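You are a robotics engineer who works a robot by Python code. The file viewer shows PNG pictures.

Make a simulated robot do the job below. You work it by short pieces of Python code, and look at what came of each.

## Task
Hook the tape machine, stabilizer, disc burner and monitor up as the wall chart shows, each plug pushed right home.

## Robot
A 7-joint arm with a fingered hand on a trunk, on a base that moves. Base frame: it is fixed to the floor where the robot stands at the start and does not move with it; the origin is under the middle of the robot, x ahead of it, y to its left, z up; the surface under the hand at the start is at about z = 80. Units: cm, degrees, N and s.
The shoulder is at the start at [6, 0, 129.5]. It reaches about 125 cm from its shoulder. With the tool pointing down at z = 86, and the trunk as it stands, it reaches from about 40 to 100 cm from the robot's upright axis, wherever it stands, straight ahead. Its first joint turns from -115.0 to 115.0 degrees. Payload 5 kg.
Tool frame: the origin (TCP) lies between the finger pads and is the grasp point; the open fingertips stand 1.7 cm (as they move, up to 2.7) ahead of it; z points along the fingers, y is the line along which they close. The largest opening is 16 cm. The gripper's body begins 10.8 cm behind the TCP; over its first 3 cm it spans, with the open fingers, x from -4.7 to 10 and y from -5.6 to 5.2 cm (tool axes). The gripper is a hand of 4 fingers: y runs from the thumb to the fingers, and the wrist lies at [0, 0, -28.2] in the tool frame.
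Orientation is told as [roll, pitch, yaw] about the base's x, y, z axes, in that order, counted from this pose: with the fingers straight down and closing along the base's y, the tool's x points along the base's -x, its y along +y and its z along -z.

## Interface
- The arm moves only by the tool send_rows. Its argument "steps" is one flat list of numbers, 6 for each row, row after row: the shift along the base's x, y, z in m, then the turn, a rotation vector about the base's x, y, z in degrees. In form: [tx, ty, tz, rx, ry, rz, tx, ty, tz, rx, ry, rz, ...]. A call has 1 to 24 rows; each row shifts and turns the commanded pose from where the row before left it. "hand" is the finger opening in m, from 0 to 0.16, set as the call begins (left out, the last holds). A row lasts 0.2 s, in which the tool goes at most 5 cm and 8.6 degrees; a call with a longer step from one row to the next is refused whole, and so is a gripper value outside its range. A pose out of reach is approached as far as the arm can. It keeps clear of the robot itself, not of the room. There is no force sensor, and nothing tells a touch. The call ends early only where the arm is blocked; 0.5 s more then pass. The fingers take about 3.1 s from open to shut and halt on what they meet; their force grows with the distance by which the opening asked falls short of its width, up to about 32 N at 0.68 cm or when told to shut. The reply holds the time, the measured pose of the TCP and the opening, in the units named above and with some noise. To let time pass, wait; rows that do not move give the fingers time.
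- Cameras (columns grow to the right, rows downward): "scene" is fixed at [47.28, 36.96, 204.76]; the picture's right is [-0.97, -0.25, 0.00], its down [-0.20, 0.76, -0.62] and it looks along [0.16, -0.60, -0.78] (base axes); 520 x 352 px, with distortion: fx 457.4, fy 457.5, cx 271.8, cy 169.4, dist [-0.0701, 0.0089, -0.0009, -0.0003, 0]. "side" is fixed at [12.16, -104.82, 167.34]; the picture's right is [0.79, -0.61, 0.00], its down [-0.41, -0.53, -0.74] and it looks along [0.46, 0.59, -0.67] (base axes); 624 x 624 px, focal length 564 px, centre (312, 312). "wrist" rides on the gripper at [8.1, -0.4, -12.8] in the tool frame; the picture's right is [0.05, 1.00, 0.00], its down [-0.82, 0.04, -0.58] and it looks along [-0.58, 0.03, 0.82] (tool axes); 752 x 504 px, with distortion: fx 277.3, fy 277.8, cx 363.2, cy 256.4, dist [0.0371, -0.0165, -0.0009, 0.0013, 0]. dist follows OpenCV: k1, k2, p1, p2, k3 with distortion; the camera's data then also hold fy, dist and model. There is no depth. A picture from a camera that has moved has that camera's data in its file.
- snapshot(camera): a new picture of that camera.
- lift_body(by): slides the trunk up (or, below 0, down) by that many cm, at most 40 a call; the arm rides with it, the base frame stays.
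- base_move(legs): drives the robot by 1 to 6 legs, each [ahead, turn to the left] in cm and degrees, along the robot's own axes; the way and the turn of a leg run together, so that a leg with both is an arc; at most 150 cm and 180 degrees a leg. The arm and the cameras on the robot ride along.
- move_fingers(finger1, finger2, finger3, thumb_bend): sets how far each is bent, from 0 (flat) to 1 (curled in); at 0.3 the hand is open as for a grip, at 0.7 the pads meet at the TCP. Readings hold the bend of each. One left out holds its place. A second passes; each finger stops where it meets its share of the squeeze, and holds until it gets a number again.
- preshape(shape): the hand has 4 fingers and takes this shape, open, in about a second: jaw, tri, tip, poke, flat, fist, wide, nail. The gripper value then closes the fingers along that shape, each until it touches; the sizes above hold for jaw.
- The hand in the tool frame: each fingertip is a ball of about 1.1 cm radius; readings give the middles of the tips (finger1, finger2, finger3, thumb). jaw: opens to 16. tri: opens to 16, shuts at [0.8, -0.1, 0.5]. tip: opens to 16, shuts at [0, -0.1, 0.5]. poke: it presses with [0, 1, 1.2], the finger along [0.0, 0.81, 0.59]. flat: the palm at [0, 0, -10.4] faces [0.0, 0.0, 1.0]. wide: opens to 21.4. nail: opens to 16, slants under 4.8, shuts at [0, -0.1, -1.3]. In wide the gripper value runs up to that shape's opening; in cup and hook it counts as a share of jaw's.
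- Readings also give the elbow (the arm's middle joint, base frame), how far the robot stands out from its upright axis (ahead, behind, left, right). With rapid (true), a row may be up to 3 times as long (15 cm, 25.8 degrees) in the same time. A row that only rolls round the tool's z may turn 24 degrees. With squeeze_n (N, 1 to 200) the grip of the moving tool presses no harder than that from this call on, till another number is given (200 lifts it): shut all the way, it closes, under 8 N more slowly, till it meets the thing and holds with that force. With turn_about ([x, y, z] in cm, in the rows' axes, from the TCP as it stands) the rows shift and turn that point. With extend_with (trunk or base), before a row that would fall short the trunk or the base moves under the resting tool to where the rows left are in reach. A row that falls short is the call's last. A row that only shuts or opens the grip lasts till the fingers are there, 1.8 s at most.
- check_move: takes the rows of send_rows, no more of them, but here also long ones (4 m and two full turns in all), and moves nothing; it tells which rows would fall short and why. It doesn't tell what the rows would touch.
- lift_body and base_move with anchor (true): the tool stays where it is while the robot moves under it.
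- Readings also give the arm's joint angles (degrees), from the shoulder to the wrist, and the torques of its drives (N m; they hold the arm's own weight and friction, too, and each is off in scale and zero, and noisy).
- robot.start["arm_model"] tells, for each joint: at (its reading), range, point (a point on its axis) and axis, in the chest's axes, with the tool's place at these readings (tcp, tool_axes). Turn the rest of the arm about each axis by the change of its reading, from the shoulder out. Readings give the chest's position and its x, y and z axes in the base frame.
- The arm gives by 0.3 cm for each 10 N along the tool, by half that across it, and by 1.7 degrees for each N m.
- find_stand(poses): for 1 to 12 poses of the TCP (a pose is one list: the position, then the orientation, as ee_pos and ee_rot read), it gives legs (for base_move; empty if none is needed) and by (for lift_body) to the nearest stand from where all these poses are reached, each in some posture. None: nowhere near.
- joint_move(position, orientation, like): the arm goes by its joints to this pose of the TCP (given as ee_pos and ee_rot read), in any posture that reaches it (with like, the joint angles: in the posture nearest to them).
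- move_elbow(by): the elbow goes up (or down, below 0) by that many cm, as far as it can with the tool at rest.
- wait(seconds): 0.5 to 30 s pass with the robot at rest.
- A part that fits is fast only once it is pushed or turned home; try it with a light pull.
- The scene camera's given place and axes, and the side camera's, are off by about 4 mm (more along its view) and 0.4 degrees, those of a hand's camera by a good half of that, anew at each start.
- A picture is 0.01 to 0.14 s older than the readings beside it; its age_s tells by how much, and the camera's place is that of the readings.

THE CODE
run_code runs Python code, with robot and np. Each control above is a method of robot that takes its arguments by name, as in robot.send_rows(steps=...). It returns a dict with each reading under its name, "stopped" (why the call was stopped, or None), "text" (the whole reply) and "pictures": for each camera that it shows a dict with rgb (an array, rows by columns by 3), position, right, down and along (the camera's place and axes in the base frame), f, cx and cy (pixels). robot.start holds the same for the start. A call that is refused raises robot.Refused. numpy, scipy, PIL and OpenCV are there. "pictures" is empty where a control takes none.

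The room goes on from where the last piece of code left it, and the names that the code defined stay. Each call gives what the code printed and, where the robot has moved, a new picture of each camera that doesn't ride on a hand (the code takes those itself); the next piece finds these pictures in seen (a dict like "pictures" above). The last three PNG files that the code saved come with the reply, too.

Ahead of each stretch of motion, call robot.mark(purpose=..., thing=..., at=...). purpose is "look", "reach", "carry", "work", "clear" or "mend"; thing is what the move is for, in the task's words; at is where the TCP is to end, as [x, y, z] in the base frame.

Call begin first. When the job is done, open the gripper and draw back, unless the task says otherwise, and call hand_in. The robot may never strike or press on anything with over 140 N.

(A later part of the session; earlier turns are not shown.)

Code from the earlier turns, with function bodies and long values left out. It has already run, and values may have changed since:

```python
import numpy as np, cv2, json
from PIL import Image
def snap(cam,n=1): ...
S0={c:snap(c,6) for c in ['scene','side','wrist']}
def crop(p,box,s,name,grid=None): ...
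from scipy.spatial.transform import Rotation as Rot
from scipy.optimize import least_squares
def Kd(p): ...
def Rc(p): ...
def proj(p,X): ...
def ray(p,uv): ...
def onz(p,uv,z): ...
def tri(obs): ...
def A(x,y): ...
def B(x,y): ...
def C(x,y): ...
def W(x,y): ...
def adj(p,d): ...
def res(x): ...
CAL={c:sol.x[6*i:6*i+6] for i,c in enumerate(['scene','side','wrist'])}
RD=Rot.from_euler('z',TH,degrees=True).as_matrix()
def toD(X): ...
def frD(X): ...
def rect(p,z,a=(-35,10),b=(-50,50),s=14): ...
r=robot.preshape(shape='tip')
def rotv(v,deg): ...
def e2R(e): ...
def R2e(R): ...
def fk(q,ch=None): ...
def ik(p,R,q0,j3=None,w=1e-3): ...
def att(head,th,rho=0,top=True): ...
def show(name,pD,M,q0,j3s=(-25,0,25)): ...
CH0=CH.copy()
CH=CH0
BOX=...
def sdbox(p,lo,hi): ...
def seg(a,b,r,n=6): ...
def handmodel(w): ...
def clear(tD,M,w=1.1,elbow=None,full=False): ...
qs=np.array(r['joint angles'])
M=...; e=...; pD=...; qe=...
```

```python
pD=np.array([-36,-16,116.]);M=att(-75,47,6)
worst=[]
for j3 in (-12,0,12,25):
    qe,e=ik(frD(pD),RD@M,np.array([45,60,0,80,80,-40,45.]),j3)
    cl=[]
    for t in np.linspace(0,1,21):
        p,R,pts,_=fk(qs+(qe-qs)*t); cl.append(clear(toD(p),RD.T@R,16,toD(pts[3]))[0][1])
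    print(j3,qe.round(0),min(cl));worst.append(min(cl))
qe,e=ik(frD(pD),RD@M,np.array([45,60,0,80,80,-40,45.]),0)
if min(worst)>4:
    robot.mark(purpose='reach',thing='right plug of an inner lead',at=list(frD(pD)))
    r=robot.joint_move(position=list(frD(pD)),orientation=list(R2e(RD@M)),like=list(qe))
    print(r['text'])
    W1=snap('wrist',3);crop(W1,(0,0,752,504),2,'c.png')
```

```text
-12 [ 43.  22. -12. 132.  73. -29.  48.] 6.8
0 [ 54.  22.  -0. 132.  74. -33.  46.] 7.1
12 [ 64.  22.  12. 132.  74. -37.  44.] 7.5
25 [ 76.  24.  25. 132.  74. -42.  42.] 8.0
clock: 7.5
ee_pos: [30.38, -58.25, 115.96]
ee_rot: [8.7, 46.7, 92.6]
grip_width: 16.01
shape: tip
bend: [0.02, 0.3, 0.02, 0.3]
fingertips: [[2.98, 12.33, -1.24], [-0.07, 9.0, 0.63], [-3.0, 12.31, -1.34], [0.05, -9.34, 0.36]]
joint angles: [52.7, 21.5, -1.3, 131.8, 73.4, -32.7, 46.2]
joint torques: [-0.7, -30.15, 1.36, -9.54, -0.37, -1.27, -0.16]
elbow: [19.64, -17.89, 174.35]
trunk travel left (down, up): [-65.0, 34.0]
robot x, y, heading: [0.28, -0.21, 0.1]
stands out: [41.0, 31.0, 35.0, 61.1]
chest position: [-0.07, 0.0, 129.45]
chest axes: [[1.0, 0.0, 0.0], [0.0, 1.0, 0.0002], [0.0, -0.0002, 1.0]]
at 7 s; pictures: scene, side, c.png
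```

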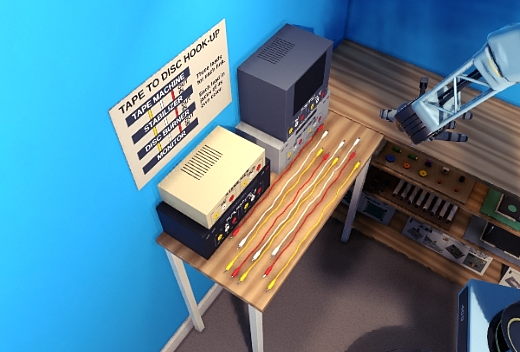

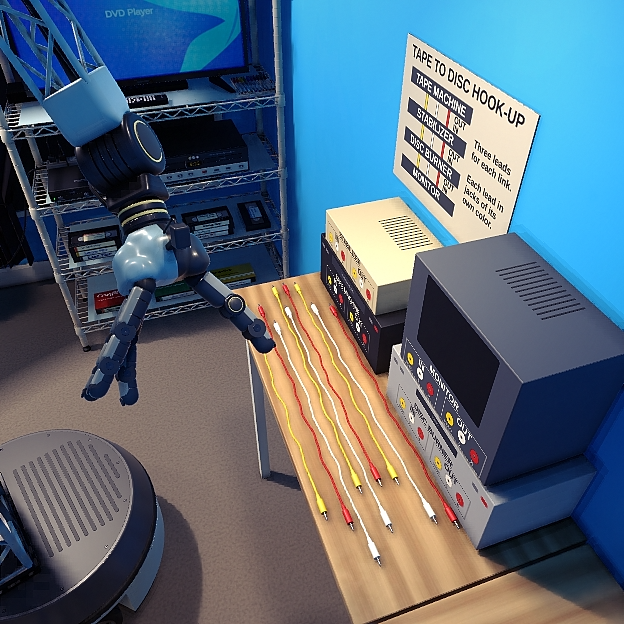

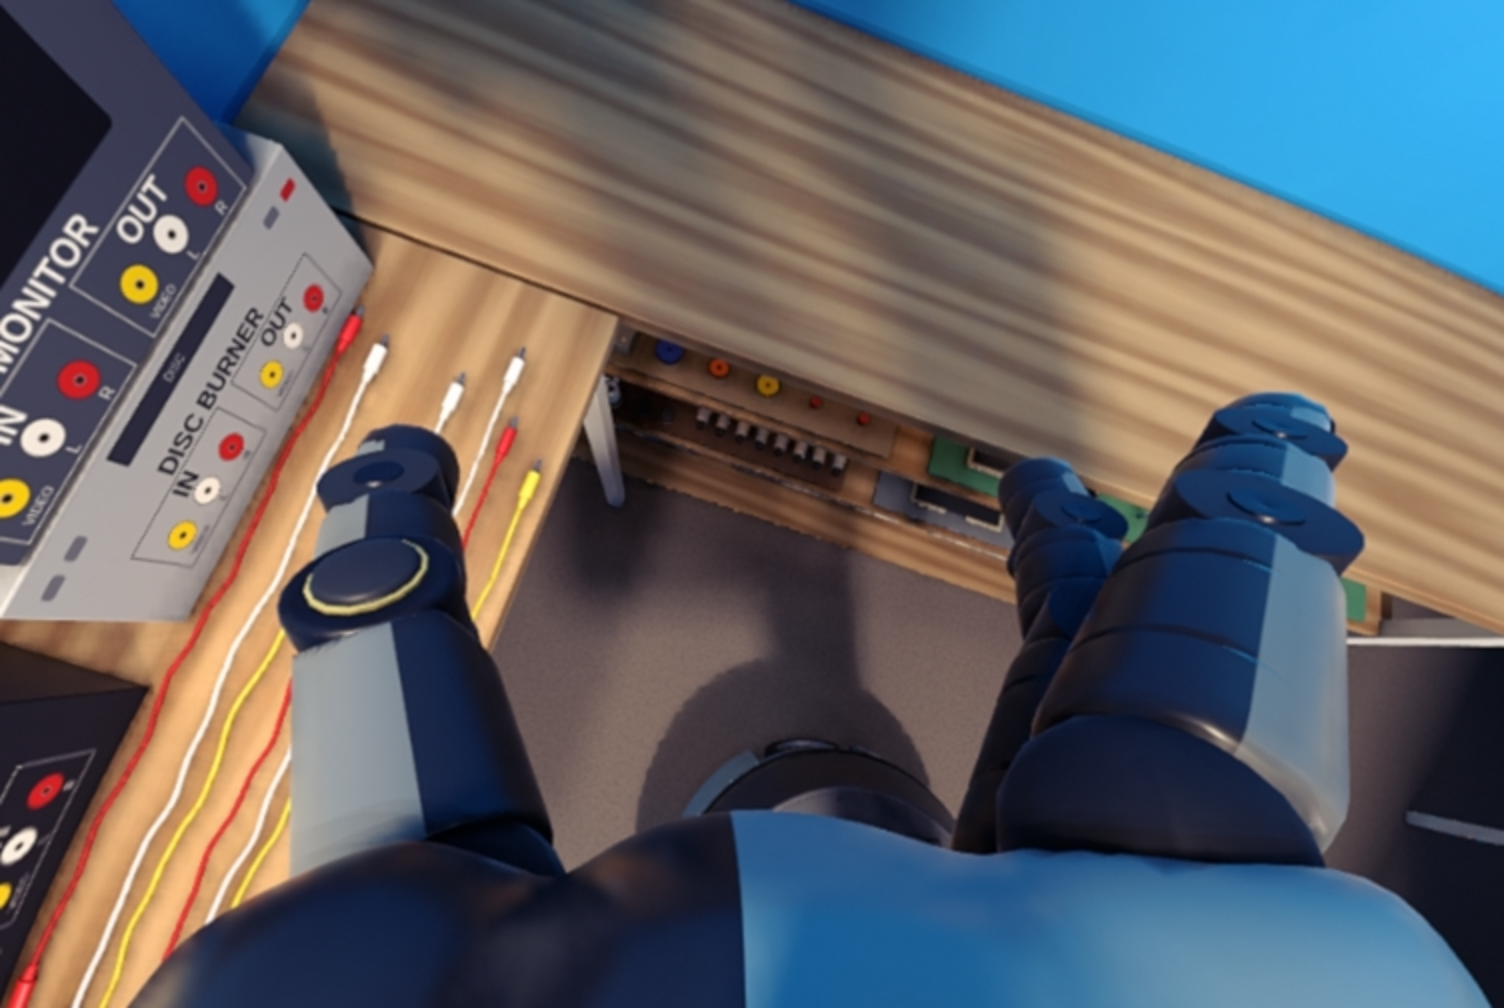

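```python
from scipy.spatial.transform import Slerp
ST={'p':pD.copy(),'M':M.copy(),'r':r,'w':16.}
def meas(r=None):
    r=r or ST['r']; return toD(r['ee_pos']),RD.T@e2R(r['ee_rot'])
def mark(purpose,thing,pD): robot.mark(purpose=purpose,thing=thing,at=[float(v) for v in np.round(frD(pD),1)])
def plan(wps,v=3.5,wv=7.0,ease=True):
    # wps: list of (tcp in desk frame, attitude); smooth path through them
    ps=[ST['p']]+[np.array(w[0],float) for w in wps]; Ms=[ST['M']]+[w[1] for w in wps]
    d=[max(np.linalg.norm(ps[i+1]-ps[i])/v,np.degrees(Rot.from_matrix(Ms[i+1]@Ms[i].T).magnitude())/wv,1e-3) for i in range(len(wps))]
    T=np.r_[0,np.cumsum(d)]
    from scipy.interpolate import PchipInterpolator as PI
    fp=PI(T,np.array(ps)); sl=Slerp(T,Rot.from_matrix(np.array(Ms)))
    n=max(1,int(np.ceil(T[-1])))
    while True:
        w=np.ones(n+(2 if ease and n>=3 else 0))
        if ease and n>=3: w[0]=.5;w[-1]=.3;w[-2]=.75
        s=np.minimum(np.cumsum(w)/w.sum()*T[-1],T[-1])
        P_=np.vstack([ps[0],fp(s)]);R_=[Ms[0]]+list(sl(s).as_matrix())
        if np.linalg.norm(np.diff(P_,axis=0),axis=1).max()<4.9 and max(np.degrees(Rot.from_matrix(R_[i+1]@R_[i].T).magnitude()) for i in range(len(s)))<8.4: break
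        n+=1
    return P_,R_
def rows(P_,R_):
    out=[]
    for i in range(len(P_)-1):
        out.append(list(RD@(P_[i+1]-P_[i])/100)+list(RD@np.degrees(Rot.from_matrix(R_[i+1]@R_[i].T).as_rotvec())))
    return out
def brief(r=None):
    r=r or ST['r'];p,M=meas(r)
    print('t',r['clock'],'tcp',p,'err',p-ST['p'],'rot err',np.degrees(Rot.from_matrix(M@ST['M'].T).as_rotvec()),'w',r['grip_width'],'stop',r['stopped'])
    print('  q',r['joint angles'],'tq',r['joint torques'],'\n  tips',r['fingertips'],'bend',r['bend'])
def go(wps,hand=None,v=3.5,wv=7.0,hold=0,squeeze=None,quiet=False,ease=True):
    P_,R_=plan(wps,v,wv,ease); rs=rows(P_,R_)+[[0]*6]*hold
    kw={}
    if hand is not None: kw['hand']=hand/100; ST['w']=hand
    if squeeze is not None: kw['squeeze_n']=squeeze
    nch=int(np.ceil(len(rs)/24)); L=int(np.ceil(len(rs)/nch))
    for i in range(0,len(rs),L):
        r=robot.send_rows(steps=[float(x) for row in rs[i:i+L] for x in row],**kw); kw={}
        ST['r']=r
        if r['stopped']:
            print('STOPPED',r['text']); ST['p'],ST['M']=meas(r); return False
    ST['p'],ST['M']=P_[-1].copy(),R_[-1].copy()
    if not quiet: brief()
    return True
def pathclear(wps,w=1.1,**k):
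    P_,R_=plan(wps,**k); best={}
    for p,M in zip(P_[1:],R_[1:]):
        for n,v in clear(p,M,w,full=True): best[n]=min(best.get(n,99),v)
    return len(P_)-1,sorted(best.items(),key=lambda x:x[1])[:6]
wp=[(np.array([-10,-18.5,88.]),att(-75,47,6))]
print(pathclear(wp,2.4))
mark('reach','right plug of an inner lead',wp[-1][0])
go(wp,hand=2.2,v=3.0)
print(ST['r']['text'])
W2=snap('wrist',3);crop(W2,(0,0,752,504),2,'c.png')
p=snap('side',4);crop(p,(260,300,480,560),5,'b.png')
p=snap('scene',4);crop(p,(250,60,420,230),6,'a.png')
```

```text
(13, [('thumb/burn', 5.2), ('thumb/mon', 5.5), ('palm/mon', 5.5), ('thumb/table', 6.3), ('f2/table', 6.7), ('palm/burn', 6.7)])
t 10.9 tcp [-10.11 -18.4   87.95] err [-0.11  0.1  -0.05] rot err [0.05 0.05 0.09] w 2.09 stop None
  q [45.0, 65.0, 2.5, 89.5, 81.5, -39.6, 45.7] tq [-0.24, -51.83, 0.71, -9.33, -0.57, -1.27, -0.11] 
  tips [[3.1, 12.5, -1.32], [0.03, 2.12, 0.77], [-3.06, 12.42, -1.37], [0.07, -2.33, 0.41]] bend [0.02, 0.65, 0.02, 0.65]
clock: 10.9
ee_pos: [54.17, -68.9, 87.95]
ee_rot: [8.8, 46.6, 92.7]
grip_width: 2.09
shape: tip
bend: [0.02, 0.65, 0.02, 0.65]
fingertips: [[3.1, 12.5, -1.32], [0.03, 2.12, 0.77], [-3.06, 12.42, -1.37], [0.07, -2.33, 0.41]]
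joint angles: [45.0, 65.0, 2.5, 89.5, 81.5, -39.6, 45.7]
joint torques: [-0.24, -51.83, 0.71, -9.33, -0.57, -1.27, -0.11]
elbow: [39.35, -32.95, 146.68]
joints allow a turn about the tool's z of: [130.0, -220.0]
trunk travel left (down, up): [-65.0, 34.0]
robot x, y, heading: [0.28, -0.21, 0.1]
stands out: [64.5, 31.0, 35.0, 71.6]
chest position: [-0.06, 0.0, 129.52]
chest axes: [[1.0, 0.0, -0.0001], [0.0, 1.0, 0.0002], [0.0001, -0.0002, 1.0]]
at 11 s; pictures: scene, side, c.png, b.png, a.png
```

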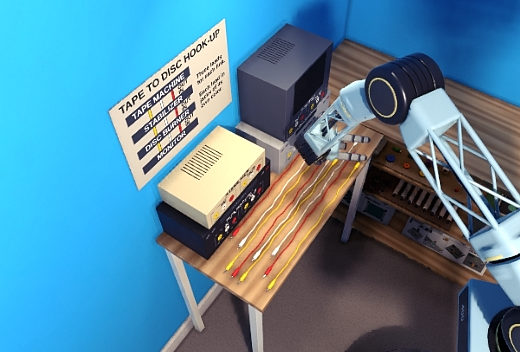

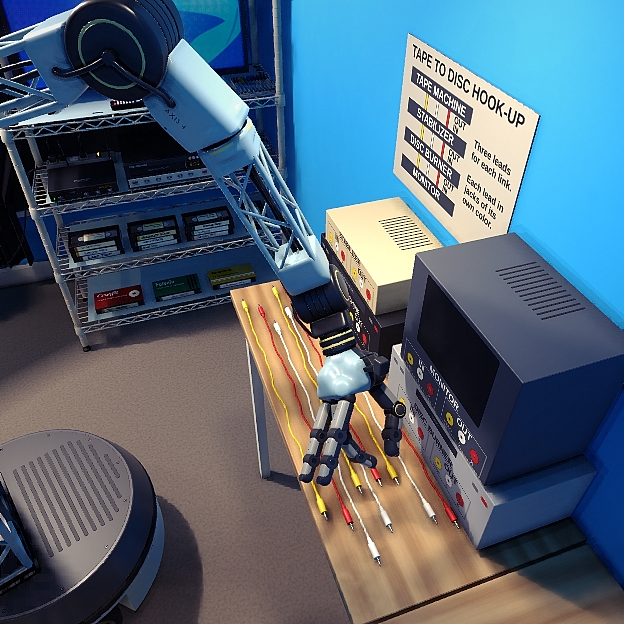

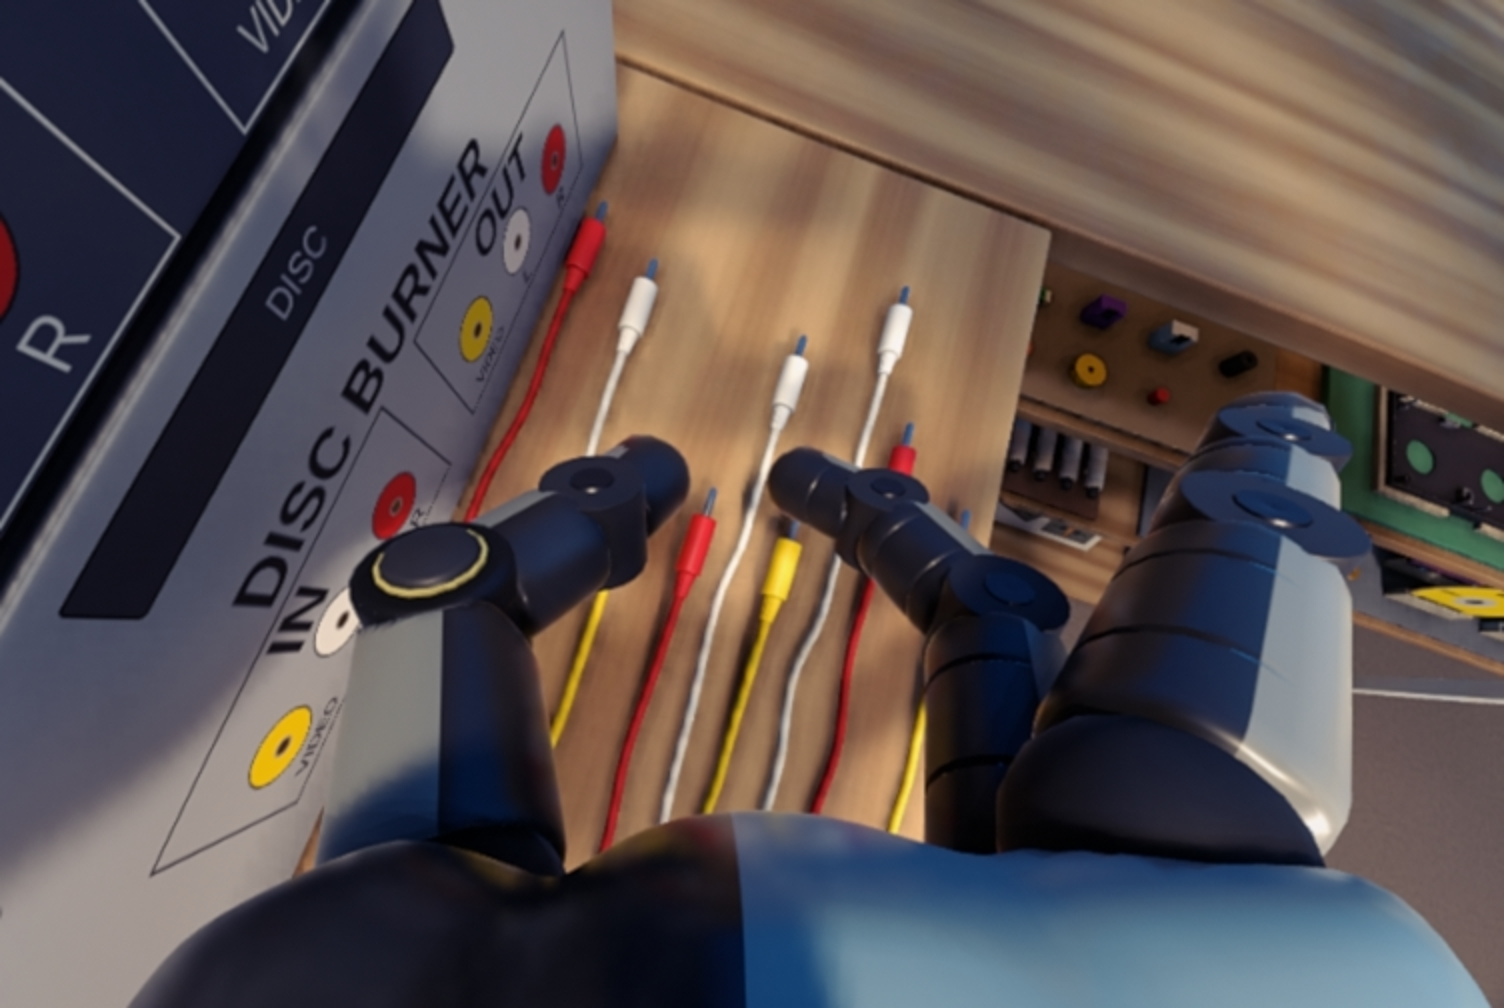

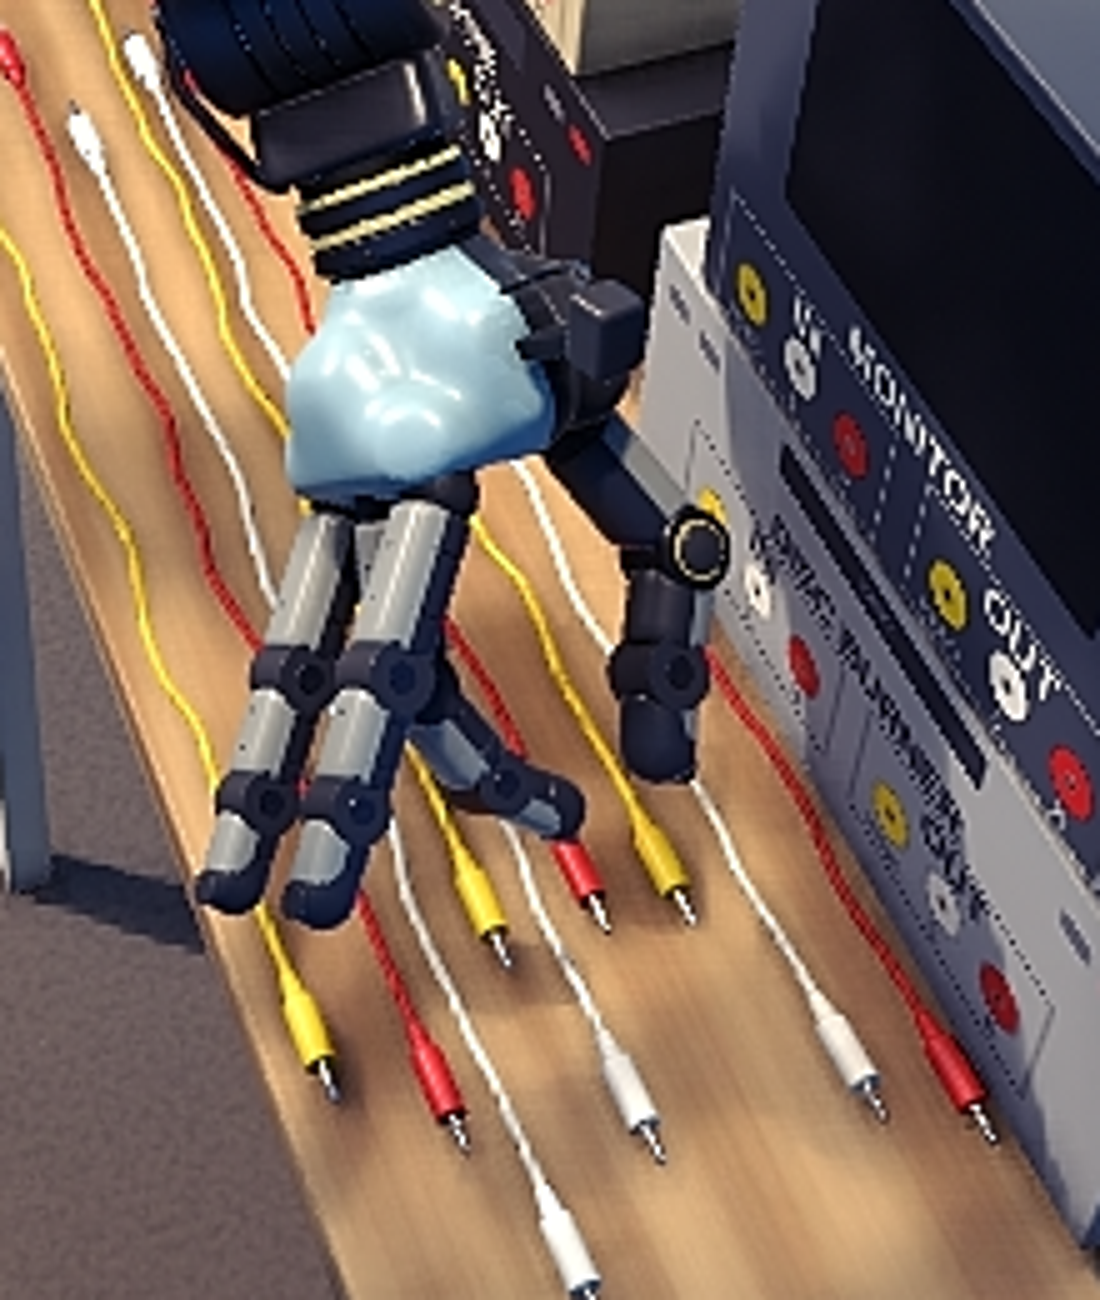

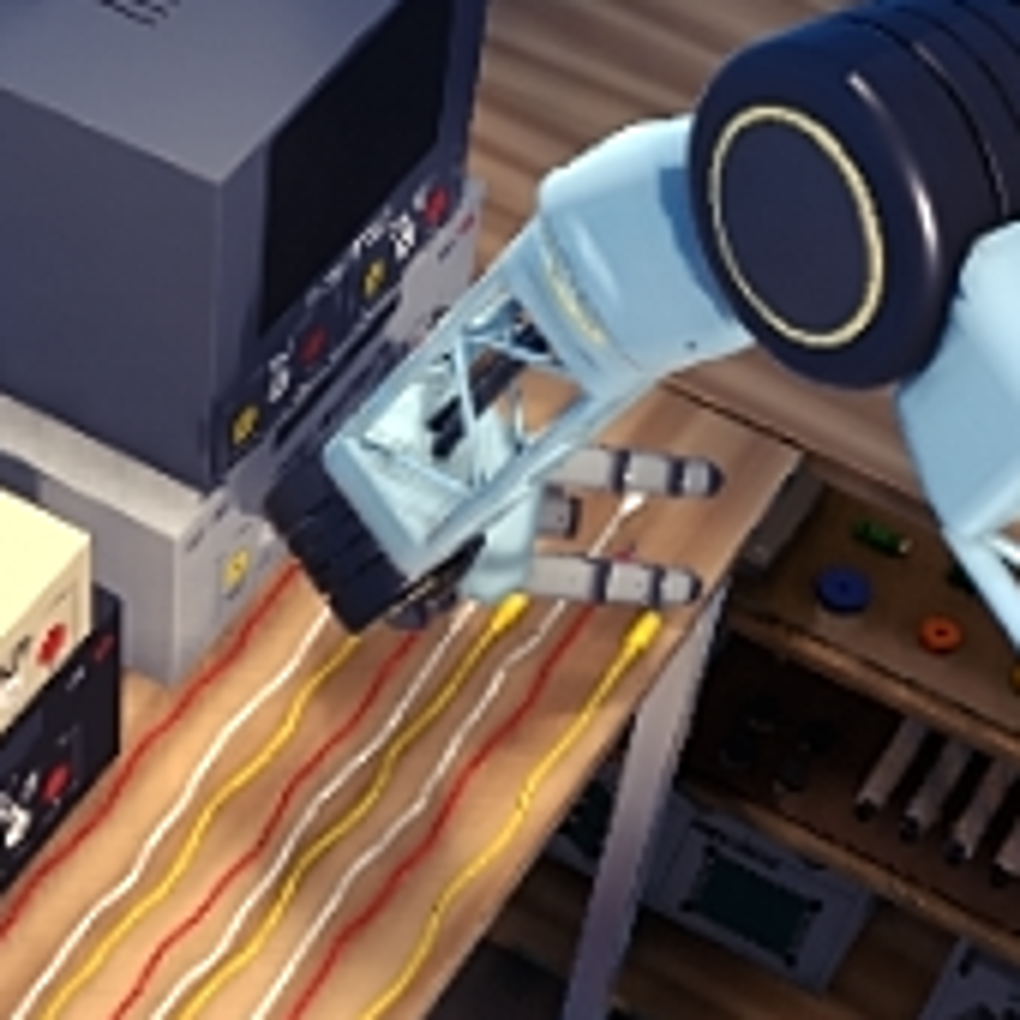

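```python
JK={}
for nm,b0,z in [('TI',31.0,84.6),('TO',17.4,84.6),('SI',31.0,96.6),('SO',17.4,96.6),('BI',-7.92,84.6),('BO',-21.52,84.6),('MI',-7.92,96.6),('MO',-21.52,96.6)]:
    for i,c in enumerate('ywr'): JK[nm+'_'+c]=np.array([0,b0-3.6*i,z])
def warp(p,o,ex,ey,xr,yr,s):
    xx,yy=np.meshgrid(np.arange(xr[0],xr[1]+1e-6,1/s),np.arange(yr[0],yr[1]+1e-6,1/s))
    X=frD(np.array(o,float)+xx.ravel()[:,None]*np.array(ex,float)+yy.ravel()[:,None]*np.array(ey,float))
    uv=proj(p,X).astype(np.float32).reshape(xx.shape+(2,))
    return cv2.remap(p['rgb'],uv[...,0],uv[...,1],cv2.INTER_CUBIC)
def ticks(im,xr,yr,s,step=1,fx=lambda v:v,fy=lambda v:v,grid=False):
    im=im.copy()
    for v in np.arange(np.ceil(xr[0]/step)*step,xr[1],step):
        x=int(round((v-xr[0])*s));cv2.line(im,(x,0),(x,6),(0,255,0),1);cv2.putText(im,'%g'%round(fx(v),2),(x+2,16),0,.38,(0,255,0),1)
        if grid:
            for u in np.arange(np.ceil(yr[0]/step)*step,yr[1],step): cv2.circle(im,(x,int(round((u-yr[0])*s))),1,(0,255,0),-1)
    for v in np.arange(np.ceil(yr[0]/step)*step,yr[1],step):
        y=int(round((v-yr[0])*s));cv2.line(im,(0,y),(6,y),(0,255,0),1);cv2.putText(im,'%g'%round(fy(v),2),(8,y+4),0,.38,(0,255,0),1)
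    return im
def topview(p,z,a,b,s=40,step=1,grid=True):
    xr=(-b[1],-b[0]);yr=(-a[1],-a[0])
    return ticks(warp(p,[0,0,z],[0,-1,0],[-1,0,0],xr,yr,s),xr,yr,s,step,lambda v:-v,lambda v:-v,grid)
def panelview(p,b,z,s=40,step=1,a=0,grid=True):
    xr=(-b[1],-b[0]);yr=(-z[1],-z[0])
    return ticks(warp(p,[a,0,0],[0,-1,0],[0,0,-1],xr,yr,s),xr,yr,s,step,lambda v:-v,lambda v:-v,grid)
def save(im,n): Image.fromarray(im).save(n)
save(topview(W2,80.55,(-20,1),(-35,-10),56),'a.png')
save(np.vstack([panelview(W2,(-32,-4),(81,89),50),panelview(W1,(-32,-4),(81,100),50)]),'b.png')
# finger joints in tool frame
pT,MT=meas()
def toolray(p,uv,x):
    o=(toD(p['position'])-pT)@MT;v=(ray(p,np.array(uv))@RD)@MT;return o+v*(x-o[0])/v[0]
for n,uv,x in [('th dip',W(592,482),1.4),('th pip',W(432,562),1.6),('f dip',W(884,487),1.2),('f pip',W(1010,585),1.3),('thumb tip',W(645,480),0),('f tip',W(808,487),0)]: print(n,toolray(W2,uv,x))
print((toD(W2['position'])-pT)@MT,(Rc(W2)@RD)@MT)
for i in range(3): print(robot.snapshot(camera='wrist')['pictures']['wrist']['position'])
```

```text
th dip [ 1.4  -3.23 -2.15]
th pip [ 1.6  -5.35 -5.28]
f dip [ 1.2   3.58 -1.48]
f pip [ 1.3   5.12 -4.93]
thumb tip [ 0.   -2.38  0.26]
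f tip [0.   2.13 0.28]
[  8.16  -0.55 -12.74] [[ 0.05  1.   -0.  ]
 [-0.82  0.04 -0.58]
 [-0.58  0.03  0.82]]
[ 56.5  -65.31 102.47]
[ 56.5  -65.31 102.47]
[ 56.5  -65.31 102.47]
at 11 s; pictures: a.png, b.png
```

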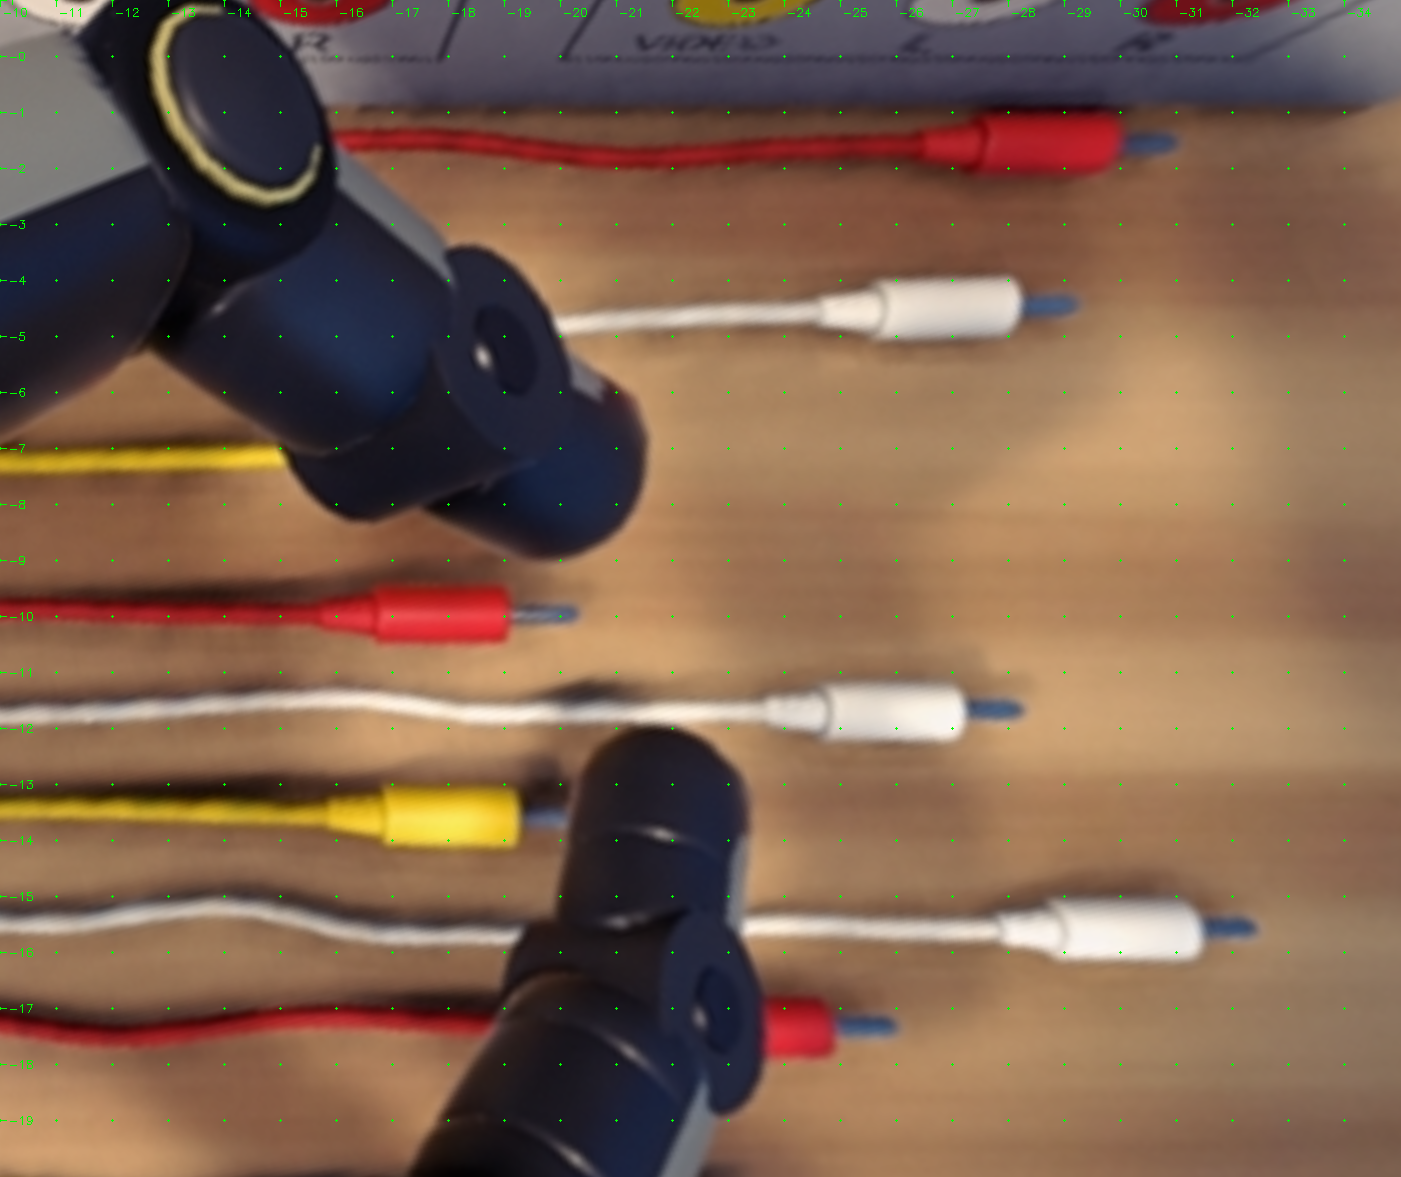

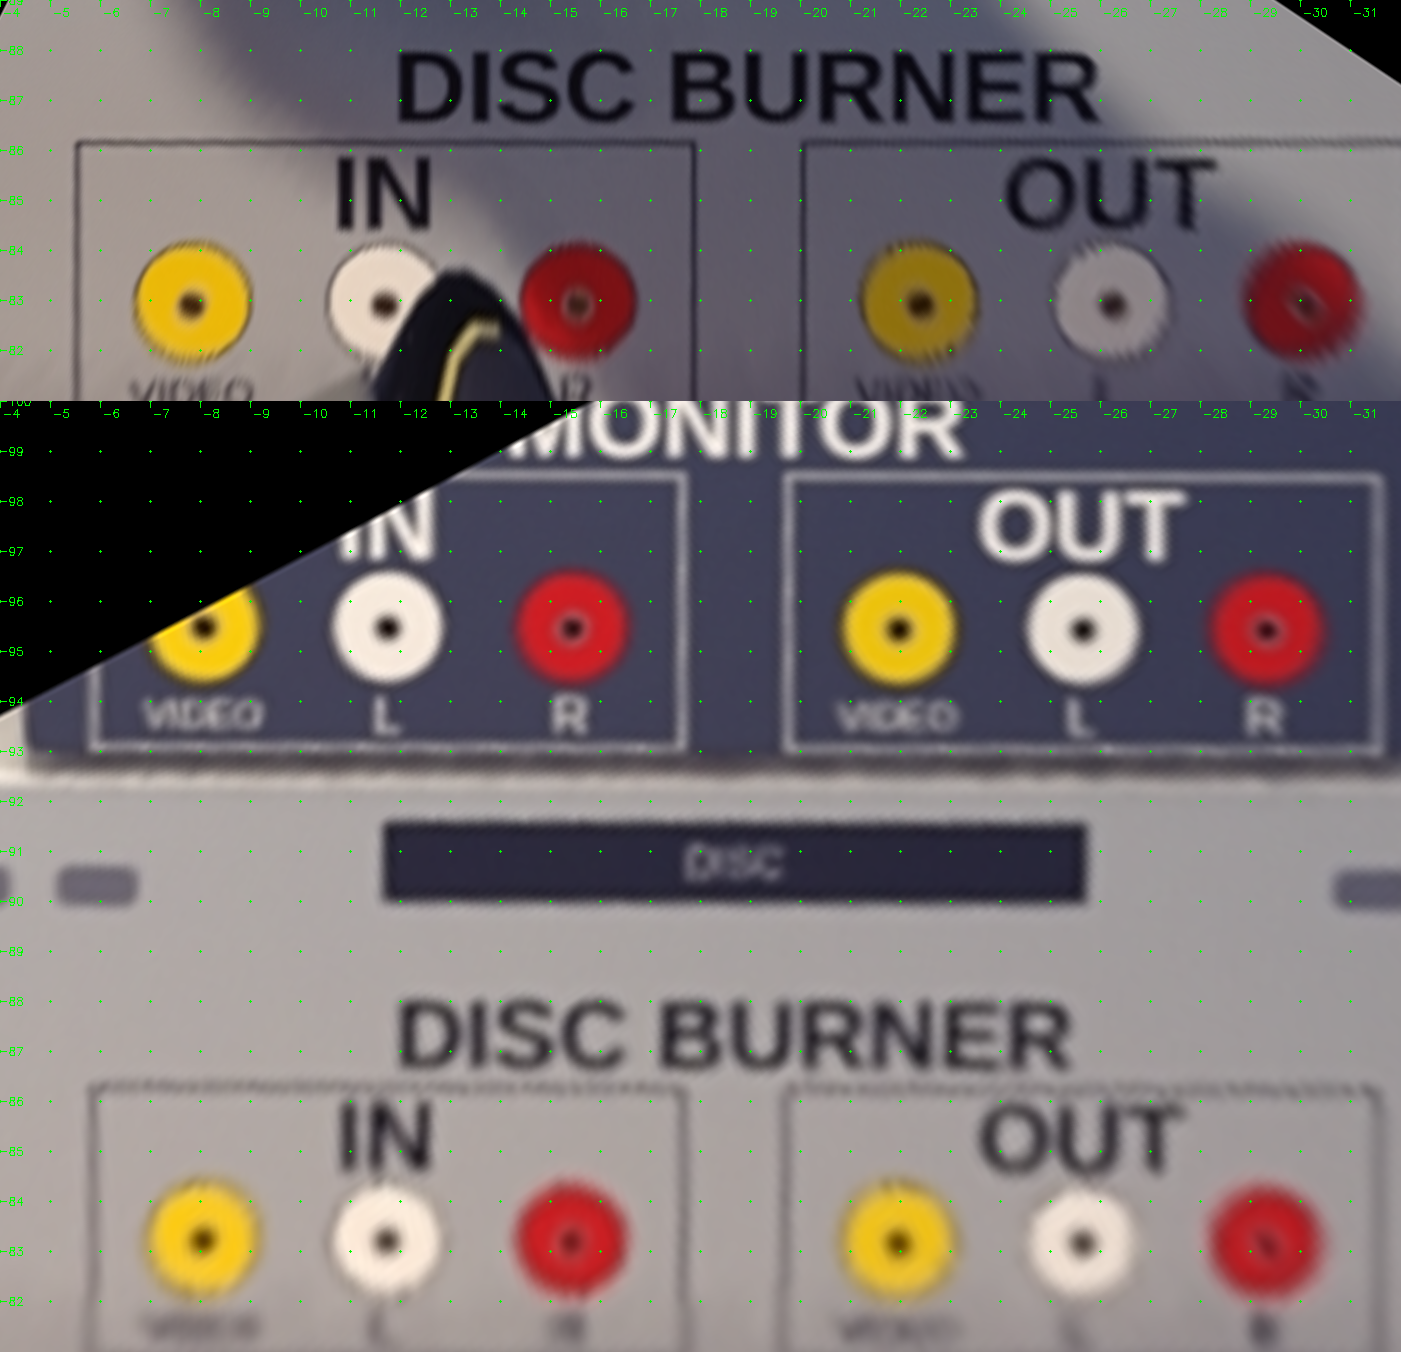

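```python
from scipy.ndimage import map_coordinates,gaussian_filter
def disc(p,c,R=1.1,search=0.9,dbg=None):
    s=20;h=2.4
    im=warp(p,c,[0,-1,0],[0,0,-1],(-h,h),(-h,h),s).astype(float)
    n=im.shape[0];g=[gaussian_filter(im[...,k],1.0) for k in range(3)]
    ang=np.linspace(0,2*np.pi,48,endpoint=False);ca,sa=np.cos(ang),np.sin(ang)
    def samp(x,y): return np.stack([map_coordinates(k,[(y+h)*s,(x+h)*s],order=1,mode='nearest') for k in g],-1)
    gx=np.arange(-search,search+.01,.1);X,Y=np.meshgrid(gx,gx);X=X.ravel()[:,None];Y=Y.ravel()[:,None]
    d=samp(X+(R-.25)*ca,Y+(R-.25)*sa)-samp(X+(R+.25)*ca,Y+(R+.25)*sa)
    sc=np.linalg.norm(d.mean(1),axis=-1);i=sc.argmax();x,y=X[i,0],Y[i,0];dv=d[i].mean(0);dv/=np.linalg.norm(dv)+1e-9
    rr=np.arange(R-.4,R+.4,.02)
    for it in range(2):
        pr=samp(x+rr[None]*ca[:,None],y+rr[None]*sa[:,None])@dv
        gr=-np.gradient(pr,axis=1);wt=np.maximum(gr-0.5*gr.max(1,keepdims=True),0)
        re=(wt*rr).sum(1)/(wt.sum(1)+1e-9);st=pr[:,0]-pr[:,-1];ok=st>0.5*np.percentile(st,75)
        if ok.sum()<16: return None
        ex,ey=x+re*ca,y+re*sa
        f=least_squares(lambda v:np.r_[(np.hypot(ex-v[0],ey-v[1])-v[2])[ok],(v[2]-R)*.5],[x,y,R],loss='cauchy',f_scale=.04)
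        x,y,rad=f.x
    inl=(np.abs(f.fun[:-1])<.08).sum()/48
    X=np.array(c,float)+[0,-x,-y]
    return dict(X=X,uv=proj(p,frD(X))[0],rad=rad,inl=inl,sc=sc[i])
def inview(p,X,m=12):
    u=proj(p,frD(X))[0];H,Wd=p['rgb'].shape[:2]
    return (frD(X)-p['position'])@p['along']>1 and m<u[0]<Wd-m and m<u[1]<H-m
S1={'scene':S0['scene'],'side':S0['side']}
VIEWS=[]
def addview(name,p,kind,pg,off=(0,0,0),keys=None,minl=.6,search=.9):
    o={}
    for k in (keys or JK):
        c=JK[k]+off
        if not inview(pg,c): continue
        d=disc(pg,c,search=search)
        if d and d['inl']>minl and abs(d['rad']-1.1)<.15 and d['sc']>18: o[k]=d['uv'];print(name,k,d['X']-c,round(d['rad'],2),round(d['inl'],2),round(d['sc']))
    VIEWS.append(dict(name=name,p=p,kind=kind,o=o))
addview('scene',S0['scene'],'scene',adj(S0['scene'],CAL['scene']),search=.4,minl=.5)
addview('side',S0['side'],'side',adj(S0['side'],CAL['side']),search=.4)
addview('W0',S0['wrist'],'wrist',adj(S0['wrist'],CAL['wrist']),search=.4)
addview('W1',W1,'wrist',W1,(-.6,0,0))
addview('W2',W2,'wrist',W2,(-.6,0,0))
```

```text
scene TI_y [ 0.   -0.04 -0.07] 1.03 0.75 201
scene TI_w [ 0.    0.03 -0.02] 1.01 0.6 228
scene TI_r [0.   0.05 0.06] 1.04 0.62 76
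scene TO_y [ 0.   -0.02 -0.09] 1.03 0.6 175
scene TO_w [ 0.    0.   -0.07] 1.05 0.56 225
scene TO_r [ 0.   -0.   -0.02] 0.98 0.83 62
scene SI_y [ 0.   -0.23 -0.33] 1.12 0.58 39
scene SI_w [ 0.   -0.01  0.09] 0.97 0.67 77
scene SI_r [ 0.   -0.04 -0.15] 1.11 0.85 146
scene SO_y [0.   0.11 0.25] 1.07 0.58 36
scene SO_r [ 0.   -0.07 -0.15] 1.14 0.75 136
scene BI_y [ 0.   -0.06 -0.2 ] 1.1 0.67 34
scene BI_w [0.   0.15 0.12] 0.99 0.56 55
scene BI_r [ 0.   -0.09  0.  ] 1.08 0.62 84
scene BO_r [ 0.   -0.01 -0.12] 1.07 0.56 64
scene MI_y [ 0.   -0.1  -0.13] 1.06 0.62 151
scene MI_w [ 0.   -0.03 -0.14] 0.99 0.6 185
scene MI_r [0.   0.08 0.11] 0.99 0.62 37
scene MO_y [ 0.   -0.32 -0.4 ] 0.98 0.52 121
scene MO_r [ 0.   -0.22 -0.24] 1.0 0.52 33
side TO_y [0.   0.   0.05] 1.04 0.69 267
side TO_w [ 0.   -0.    0.07] 1.08 0.67 336
side TO_r [0.   0.   0.03] 1.06 0.71 113
side SI_y [ 0.   -0.07  0.16] 1.16 0.67 43
side SI_r [ 0.    0.01 -0.01] 1.11 0.79 198
side SO_r [0.   0.07 0.01] 1.11 0.75 196
side BI_y [ 0.   -0.   -0.05] 0.95 0.73 74
side BI_w [ 0.   -0.07 -0.01] 0.97 0.67 141
side BI_r [ 0.   -0.05 -0.01] 1.11 0.79 177
side BO_y [ 0.   -0.05 -0.08] 0.99 0.88 86
side BO_w [ 0.   -0.04 -0.06] 0.99 0.73 141
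side BO_r [ 0.   -0.04 -0.1 ] 1.12 0.85 177
side MI_y [ 0.   -0.01 -0.05] 1.04 0.94 246
side MI_w [ 0.   -0.   -0.07] 1.06 0.88 330
side MI_r [ 0.    0.03 -0.09] 1.02 0.88 93
side MO_y [ 0.    0.02 -0.09] 1.05 0.9 259
side MO_w [ 0.   -0.01 -0.11] 1.05 0.85 322
side MO_r [ 0.   -0.01 -0.11] 1.02 0.9 100
W0 TI_r [0.   0.01 0.12] 1.1 0.71 80
W0 TO_y [0.   0.02 0.1 ] 1.12 0.9 173
W0 TO_w [0.   0.07 0.01] 1.1 0.75 215
W0 TO_r [0.   0.03 0.04] 1.1 0.88 87
W0 SO_y [0.   0.02 0.06] 1.12 0.9 56
W0 SO_w [ 0.    0.06 -0.01] 0.97 0.92 75
W0 SO_r [0.   0.07 0.03] 1.06 0.96 144
W0 BI_y [0.   0.02 0.05] 1.0 0.9 64
W0 BI_w [0.   0.04 0.07] 0.98 0.73 94
W0 BI_r [0.   0.04 0.07] 1.04 0.9 110
W0 BO_y [0.   0.06 0.05] 1.02 0.88 67
W0 BO_w [0.   0.08 0.06] 0.98 0.75 90
W0 BO_r [0.   0.1  0.06] 1.05 0.96 107
W0 MI_y [0.   0.03 0.03] 1.07 1.0 185
W0 MI_w [ 0.    0.05 -0.01] 1.06 1.0 242
W0 MI_r [0.   0.06 0.02] 1.06 1.0 90
W0 MO_y [0.   0.07 0.02] 1.07 1.0 186
W0 MO_w [0.   0.08 0.03] 1.06 0.92 239
W0 MO_r [0.   0.18 0.01] 0.98 0.67 72
W1 TO_r [ 0.   -0.06 -0.47] 1.08 0.96 137
W1 BI_y [ 0.   -0.19 -0.54] 1.02 1.0 114
W1 BI_w [ 0.   -0.21 -0.54] 1.0 0.92 115
W1 BI_r [ 0.   -0.24 -0.56] 1.08 1.0 159
W1 BO_y [ 0.   -0.26 -0.59] 1.02 1.0 105
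W1 BO_w [ 0.   -0.27 -0.6 ] 0.99 0.92 104
W1 BO_r [ 0.   -0.28 -0.61] 1.07 1.0 139
W1 MI_w [ 0.   -0.23 -0.51] 1.06 0.96 273
W1 MI_r [ 0.   -0.25 -0.51] 1.06 1.0 134
W1 MO_y [ 0.   -0.28 -0.54] 1.07 1.0 218
W1 MO_w [ 0.   -0.29 -0.55] 1.07 0.92 262
W1 MO_r [ 0.   -0.31 -0.55] 1.06 1.0 121
W2 BI_y [ 0.   -0.35 -0.34] 1.05 1.0 141
W2 BI_r [ 0.   -0.35 -0.33] 1.09 0.85 106
W2 BO_y [ 0.   -0.32 -0.33] 1.04 1.0 90
W2 BO_w [ 0.   -0.3  -0.33] 1.01 0.92 82
W2 BO_r [ 0.   -0.27 -0.33] 1.1 0.94 109
at 11 s; pictures: none, as the robot has not moved
```

```python
def wadj(p,d,e=None):
    # d: mount error in the camera's own axes (right, down, along); e: error of this one reading (base axes)
    R=Rc(p);q=adj(p,np.r_[d[:3]@R,d[3:6]@R])
    return q if e is None else adj(q,e)
UN={'T':0,'S':1,'B':2,'M':3}
JK0={k:v.copy() for k,v in JK.items()}
def jack(k,g):
    X=JK0[k].copy();X[1]+=g[2+(UN[k[0]]>1)];X[2]+=g[4+(UN[k[0]]%2)];X[0]+=g[0]+g[1]*X[1]/100
    return X
EXTRA=[]
def BA(pose_sig=(.05,.06),verbose=True):
    wv=[v for v in VIEWS if v['kind']=='wrist']
    def cams(x):
        out=[];i=0
        for v in VIEWS:
            if v['kind']=='wrist': out.append(wadj(v['p'],x[18:24],x[24+6*i:30+6*i]));i+=1
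            else: out.append(adj(v['p'],x[6:12] if v['kind']=='scene' else x[12:18]))
        return out
    def f(x):
        r=[]
        for v,c in zip(VIEWS,cams(x)):
            ks=list(v['o'])
            if ks: r+=list(((proj(c,frD([jack(k,x) for k in ks]))-np.array([v['o'][k] for k in ks]))/(.4 if v['kind']!='wrist' else .25)).ravel())
        for fn in EXTRA: r+=list(fn(x))
        r+=[(x[4]-x[5])/.1]
        for i,(sp,sr) in enumerate([(.4,.3),(.4,.3),(.25,.25)]): r+=list(x[6+6*i:9+6*i]/sp)+list(x[9+6*i:12+6*i]/sr)
        for i in range(len(wv)): r+=list(x[24+6*i:27+6*i]/pose_sig[0])+list(x[27+6*i:30+6*i]/pose_sig[1])
        return np.array(r)
    s=least_squares(f,np.zeros(24+6*len(wv)),loss='soft_l1',f_scale=2)
    x=s.x;sd=np.sqrt(np.diag(np.linalg.inv(s.jac.T@s.jac)))
    if verbose:
        print('geom',x[:6],'sd',sd[:6]);print('scene',x[6:12]);print('side',x[12:18]);print('wrist',x[18:24],'sd',sd[18:24])
        for v,e in zip(wv,x[24:].reshape(-1,6)): print(' ',v['name'],e)
        print('rms',np.sqrt(np.mean(s.fun**2)))
    return x
x=BA()
c=wadj(W2,x[18:24])
for n,uv in [('thumb',[0.07,-2.33,0.41]),('f2',[0.03,2.12,0.77]),('f1',[3.1,12.5,-1.32])]:
    X=frD(pT+MT@uv);print(n,proj(W2,X),proj(c,X))
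crop(W2,(290,200,450,290),9,'a.png',10)
```

```text
geom [-0.13  0.11 -0.26 -0.36 -0.08 -0.09] sd [0.13 0.2  0.1  0.09 0.21 0.21]
scene [-0.08  0.23 -0.05  0.13  0.29  0.1 ]
side [ 0.04 -0.18 -0.12  0.13 -0.21 -0.06]
wrist [-0.36 -0.18 -0.29  0.14 -0.07  0.08] sd [0.12 0.09 0.21 0.08 0.07 0.11]
  W0 [-0.01 -0.01 -0.01 -0.02 -0.   -0.  ]
  W1 [ 0.03 -0.02 -0.01 -0.03  0.01  0.02]
  W2 [-0.02  0.03  0.02  0.02  0.   -0.04]
rms 0.3961135411609997
thumb [[323.23 237.07]] [[330.74 241.34]]
f2 [[402.42 237.91]] [[408.29 241.94]]
f1 [[649.98 213.43]] [[652.06 218.55]]
at 11 s; pictures: a.png
```

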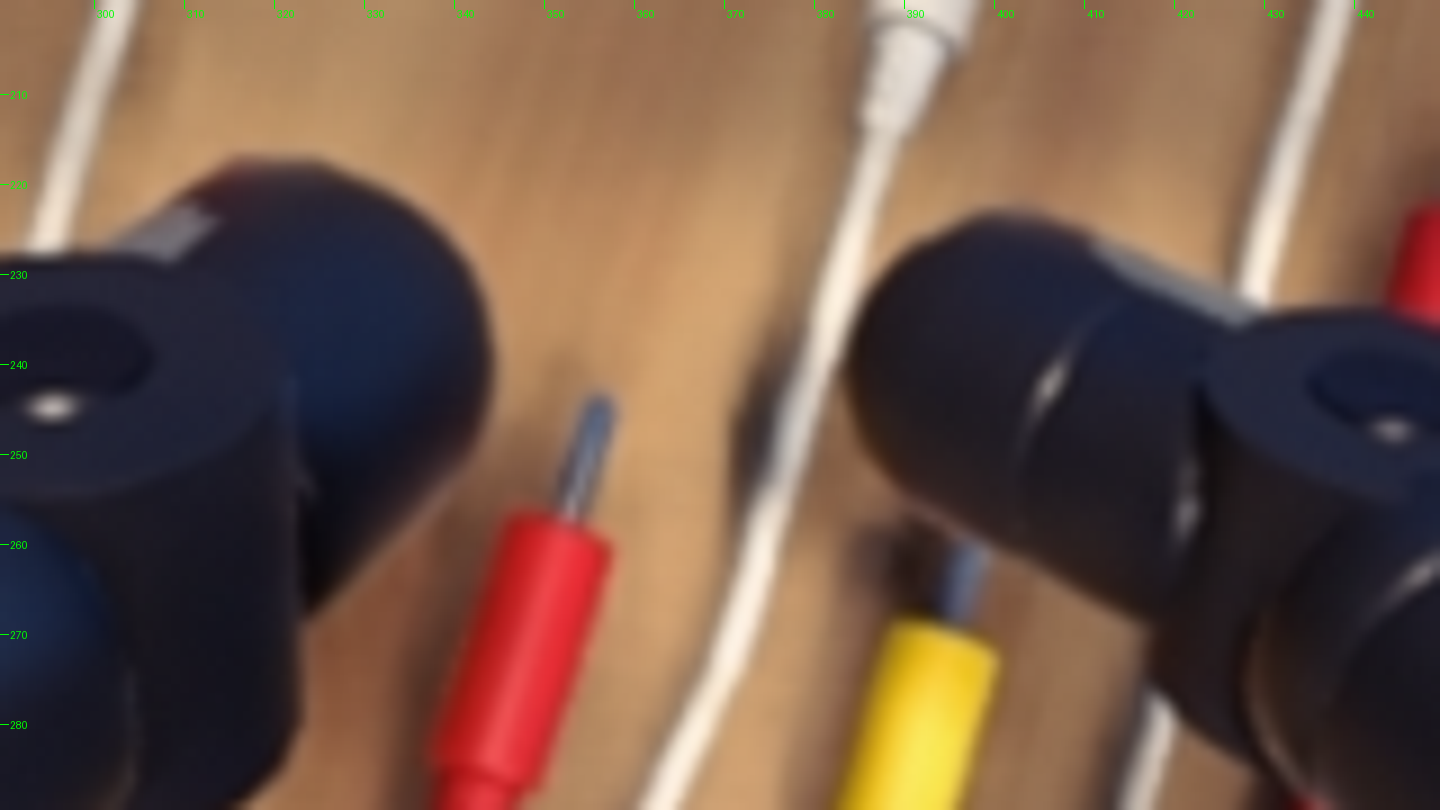

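```python
def camtool(p,pT,MT): return (toD(p['position'])-pT)@MT,(Rc(p)@RD)@MT
r0=robot.start
cs=[camtool(S0['wrist'],*meas(r0)),camtool(W1,np.array([-36,-16,116.]),att(-75,47,6)),camtool(W2,ST['p'],ST['M']),camtool(W2,*meas())]
np.set_printoptions(precision=3)
for c in cs: print(c[0],c[1].ravel())
np.set_printoptions(precision=2)
CT=np.array([8.14,-0.43,-12.77]);CR=Rot.from_matrix(np.array([c[1] for c in cs])).mean().as_matrix()
def toolcam(d):
    q=dict(W2);q['position']=CT.copy();q['right'],q['down'],q['along']=CR;return wadj(q,d)
def tipcon(x):
    c=toolcam(x[18:24])
    return ((proj(c,[[0.03,-2.33,0.41],[0.0,2.12,0.74]])-np.array([[322.5,239.5],[402,241.3]]))/1.2).ravel()
EXTRA=[tipcon]
x=BA((.05,.06));print(tipcon(x))
x=BA((.12,.12));print(tipcon(x))
```

```text
[  8.178  -0.45  -12.754] [ 0.053  0.999 -0.001 -0.816  0.043 -0.577 -0.576  0.031  0.817]
[  8.082  -0.339 -12.867] [ 0.052  0.999  0.002 -0.815  0.043 -0.577 -0.577  0.028  0.817]
[  8.048  -0.486 -12.779] [ 0.055  0.999  0.    -0.815  0.045 -0.578 -0.577  0.031  0.816]
[  8.161  -0.554 -12.737] [ 0.053  0.999 -0.001 -0.815  0.043 -0.577 -0.576  0.031  0.817]
geom [-0.34  0.09 -0.17 -0.25  0.22  0.21] sd [0.08 0.2  0.07 0.06 0.13 0.12]
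scene [-0.12  0.37  0.06  0.09  0.32  0.08]
side [-0.05 -0.06  0.07  0.17 -0.22 -0.02]
wrist [-0.14 -0.09 -0.59  0.15 -0.08  0.07] sd [0.06 0.05 0.13 0.07 0.07 0.1 ]
  W0 [-0.03 -0.03 -0.   -0.03  0.01 -0.01]
  W1 [ 0.04 -0.02 -0.02 -0.03  0.01  0.03]
  W2 [-0.01  0.04  0.02  0.02 -0.   -0.04]
rms 0.4627553022545188
[ 2.55  0.38 -0.19 -0.46]
geom [-0.35  0.09 -0.2  -0.28  0.04  0.03] sd [0.11 0.23 0.11 0.1  0.18 0.18]
scene [-0.14  0.3  -0.02  0.12  0.34  0.09]
side [-0.07 -0.05 -0.05  0.15 -0.2  -0.04]
wrist [-0.11 -0.12 -0.38  0.12 -0.04  0.06] sd [0.06 0.05 0.17 0.1  0.11 0.14]
  W0 [-0.15 -0.09 -0.02 -0.06  0.02 -0.04]
  W1 [ 0.12 -0.02 -0.01 -0.02  0.01  0.05]
  W2 [ 0.04  0.09  0.03  0.01 -0.01 -0.06]
rms 0.4108309296016677
[ 1.57  0.49 -0.35 -0.33]
at 11 s; pictures: none, as the robot has not moved
```

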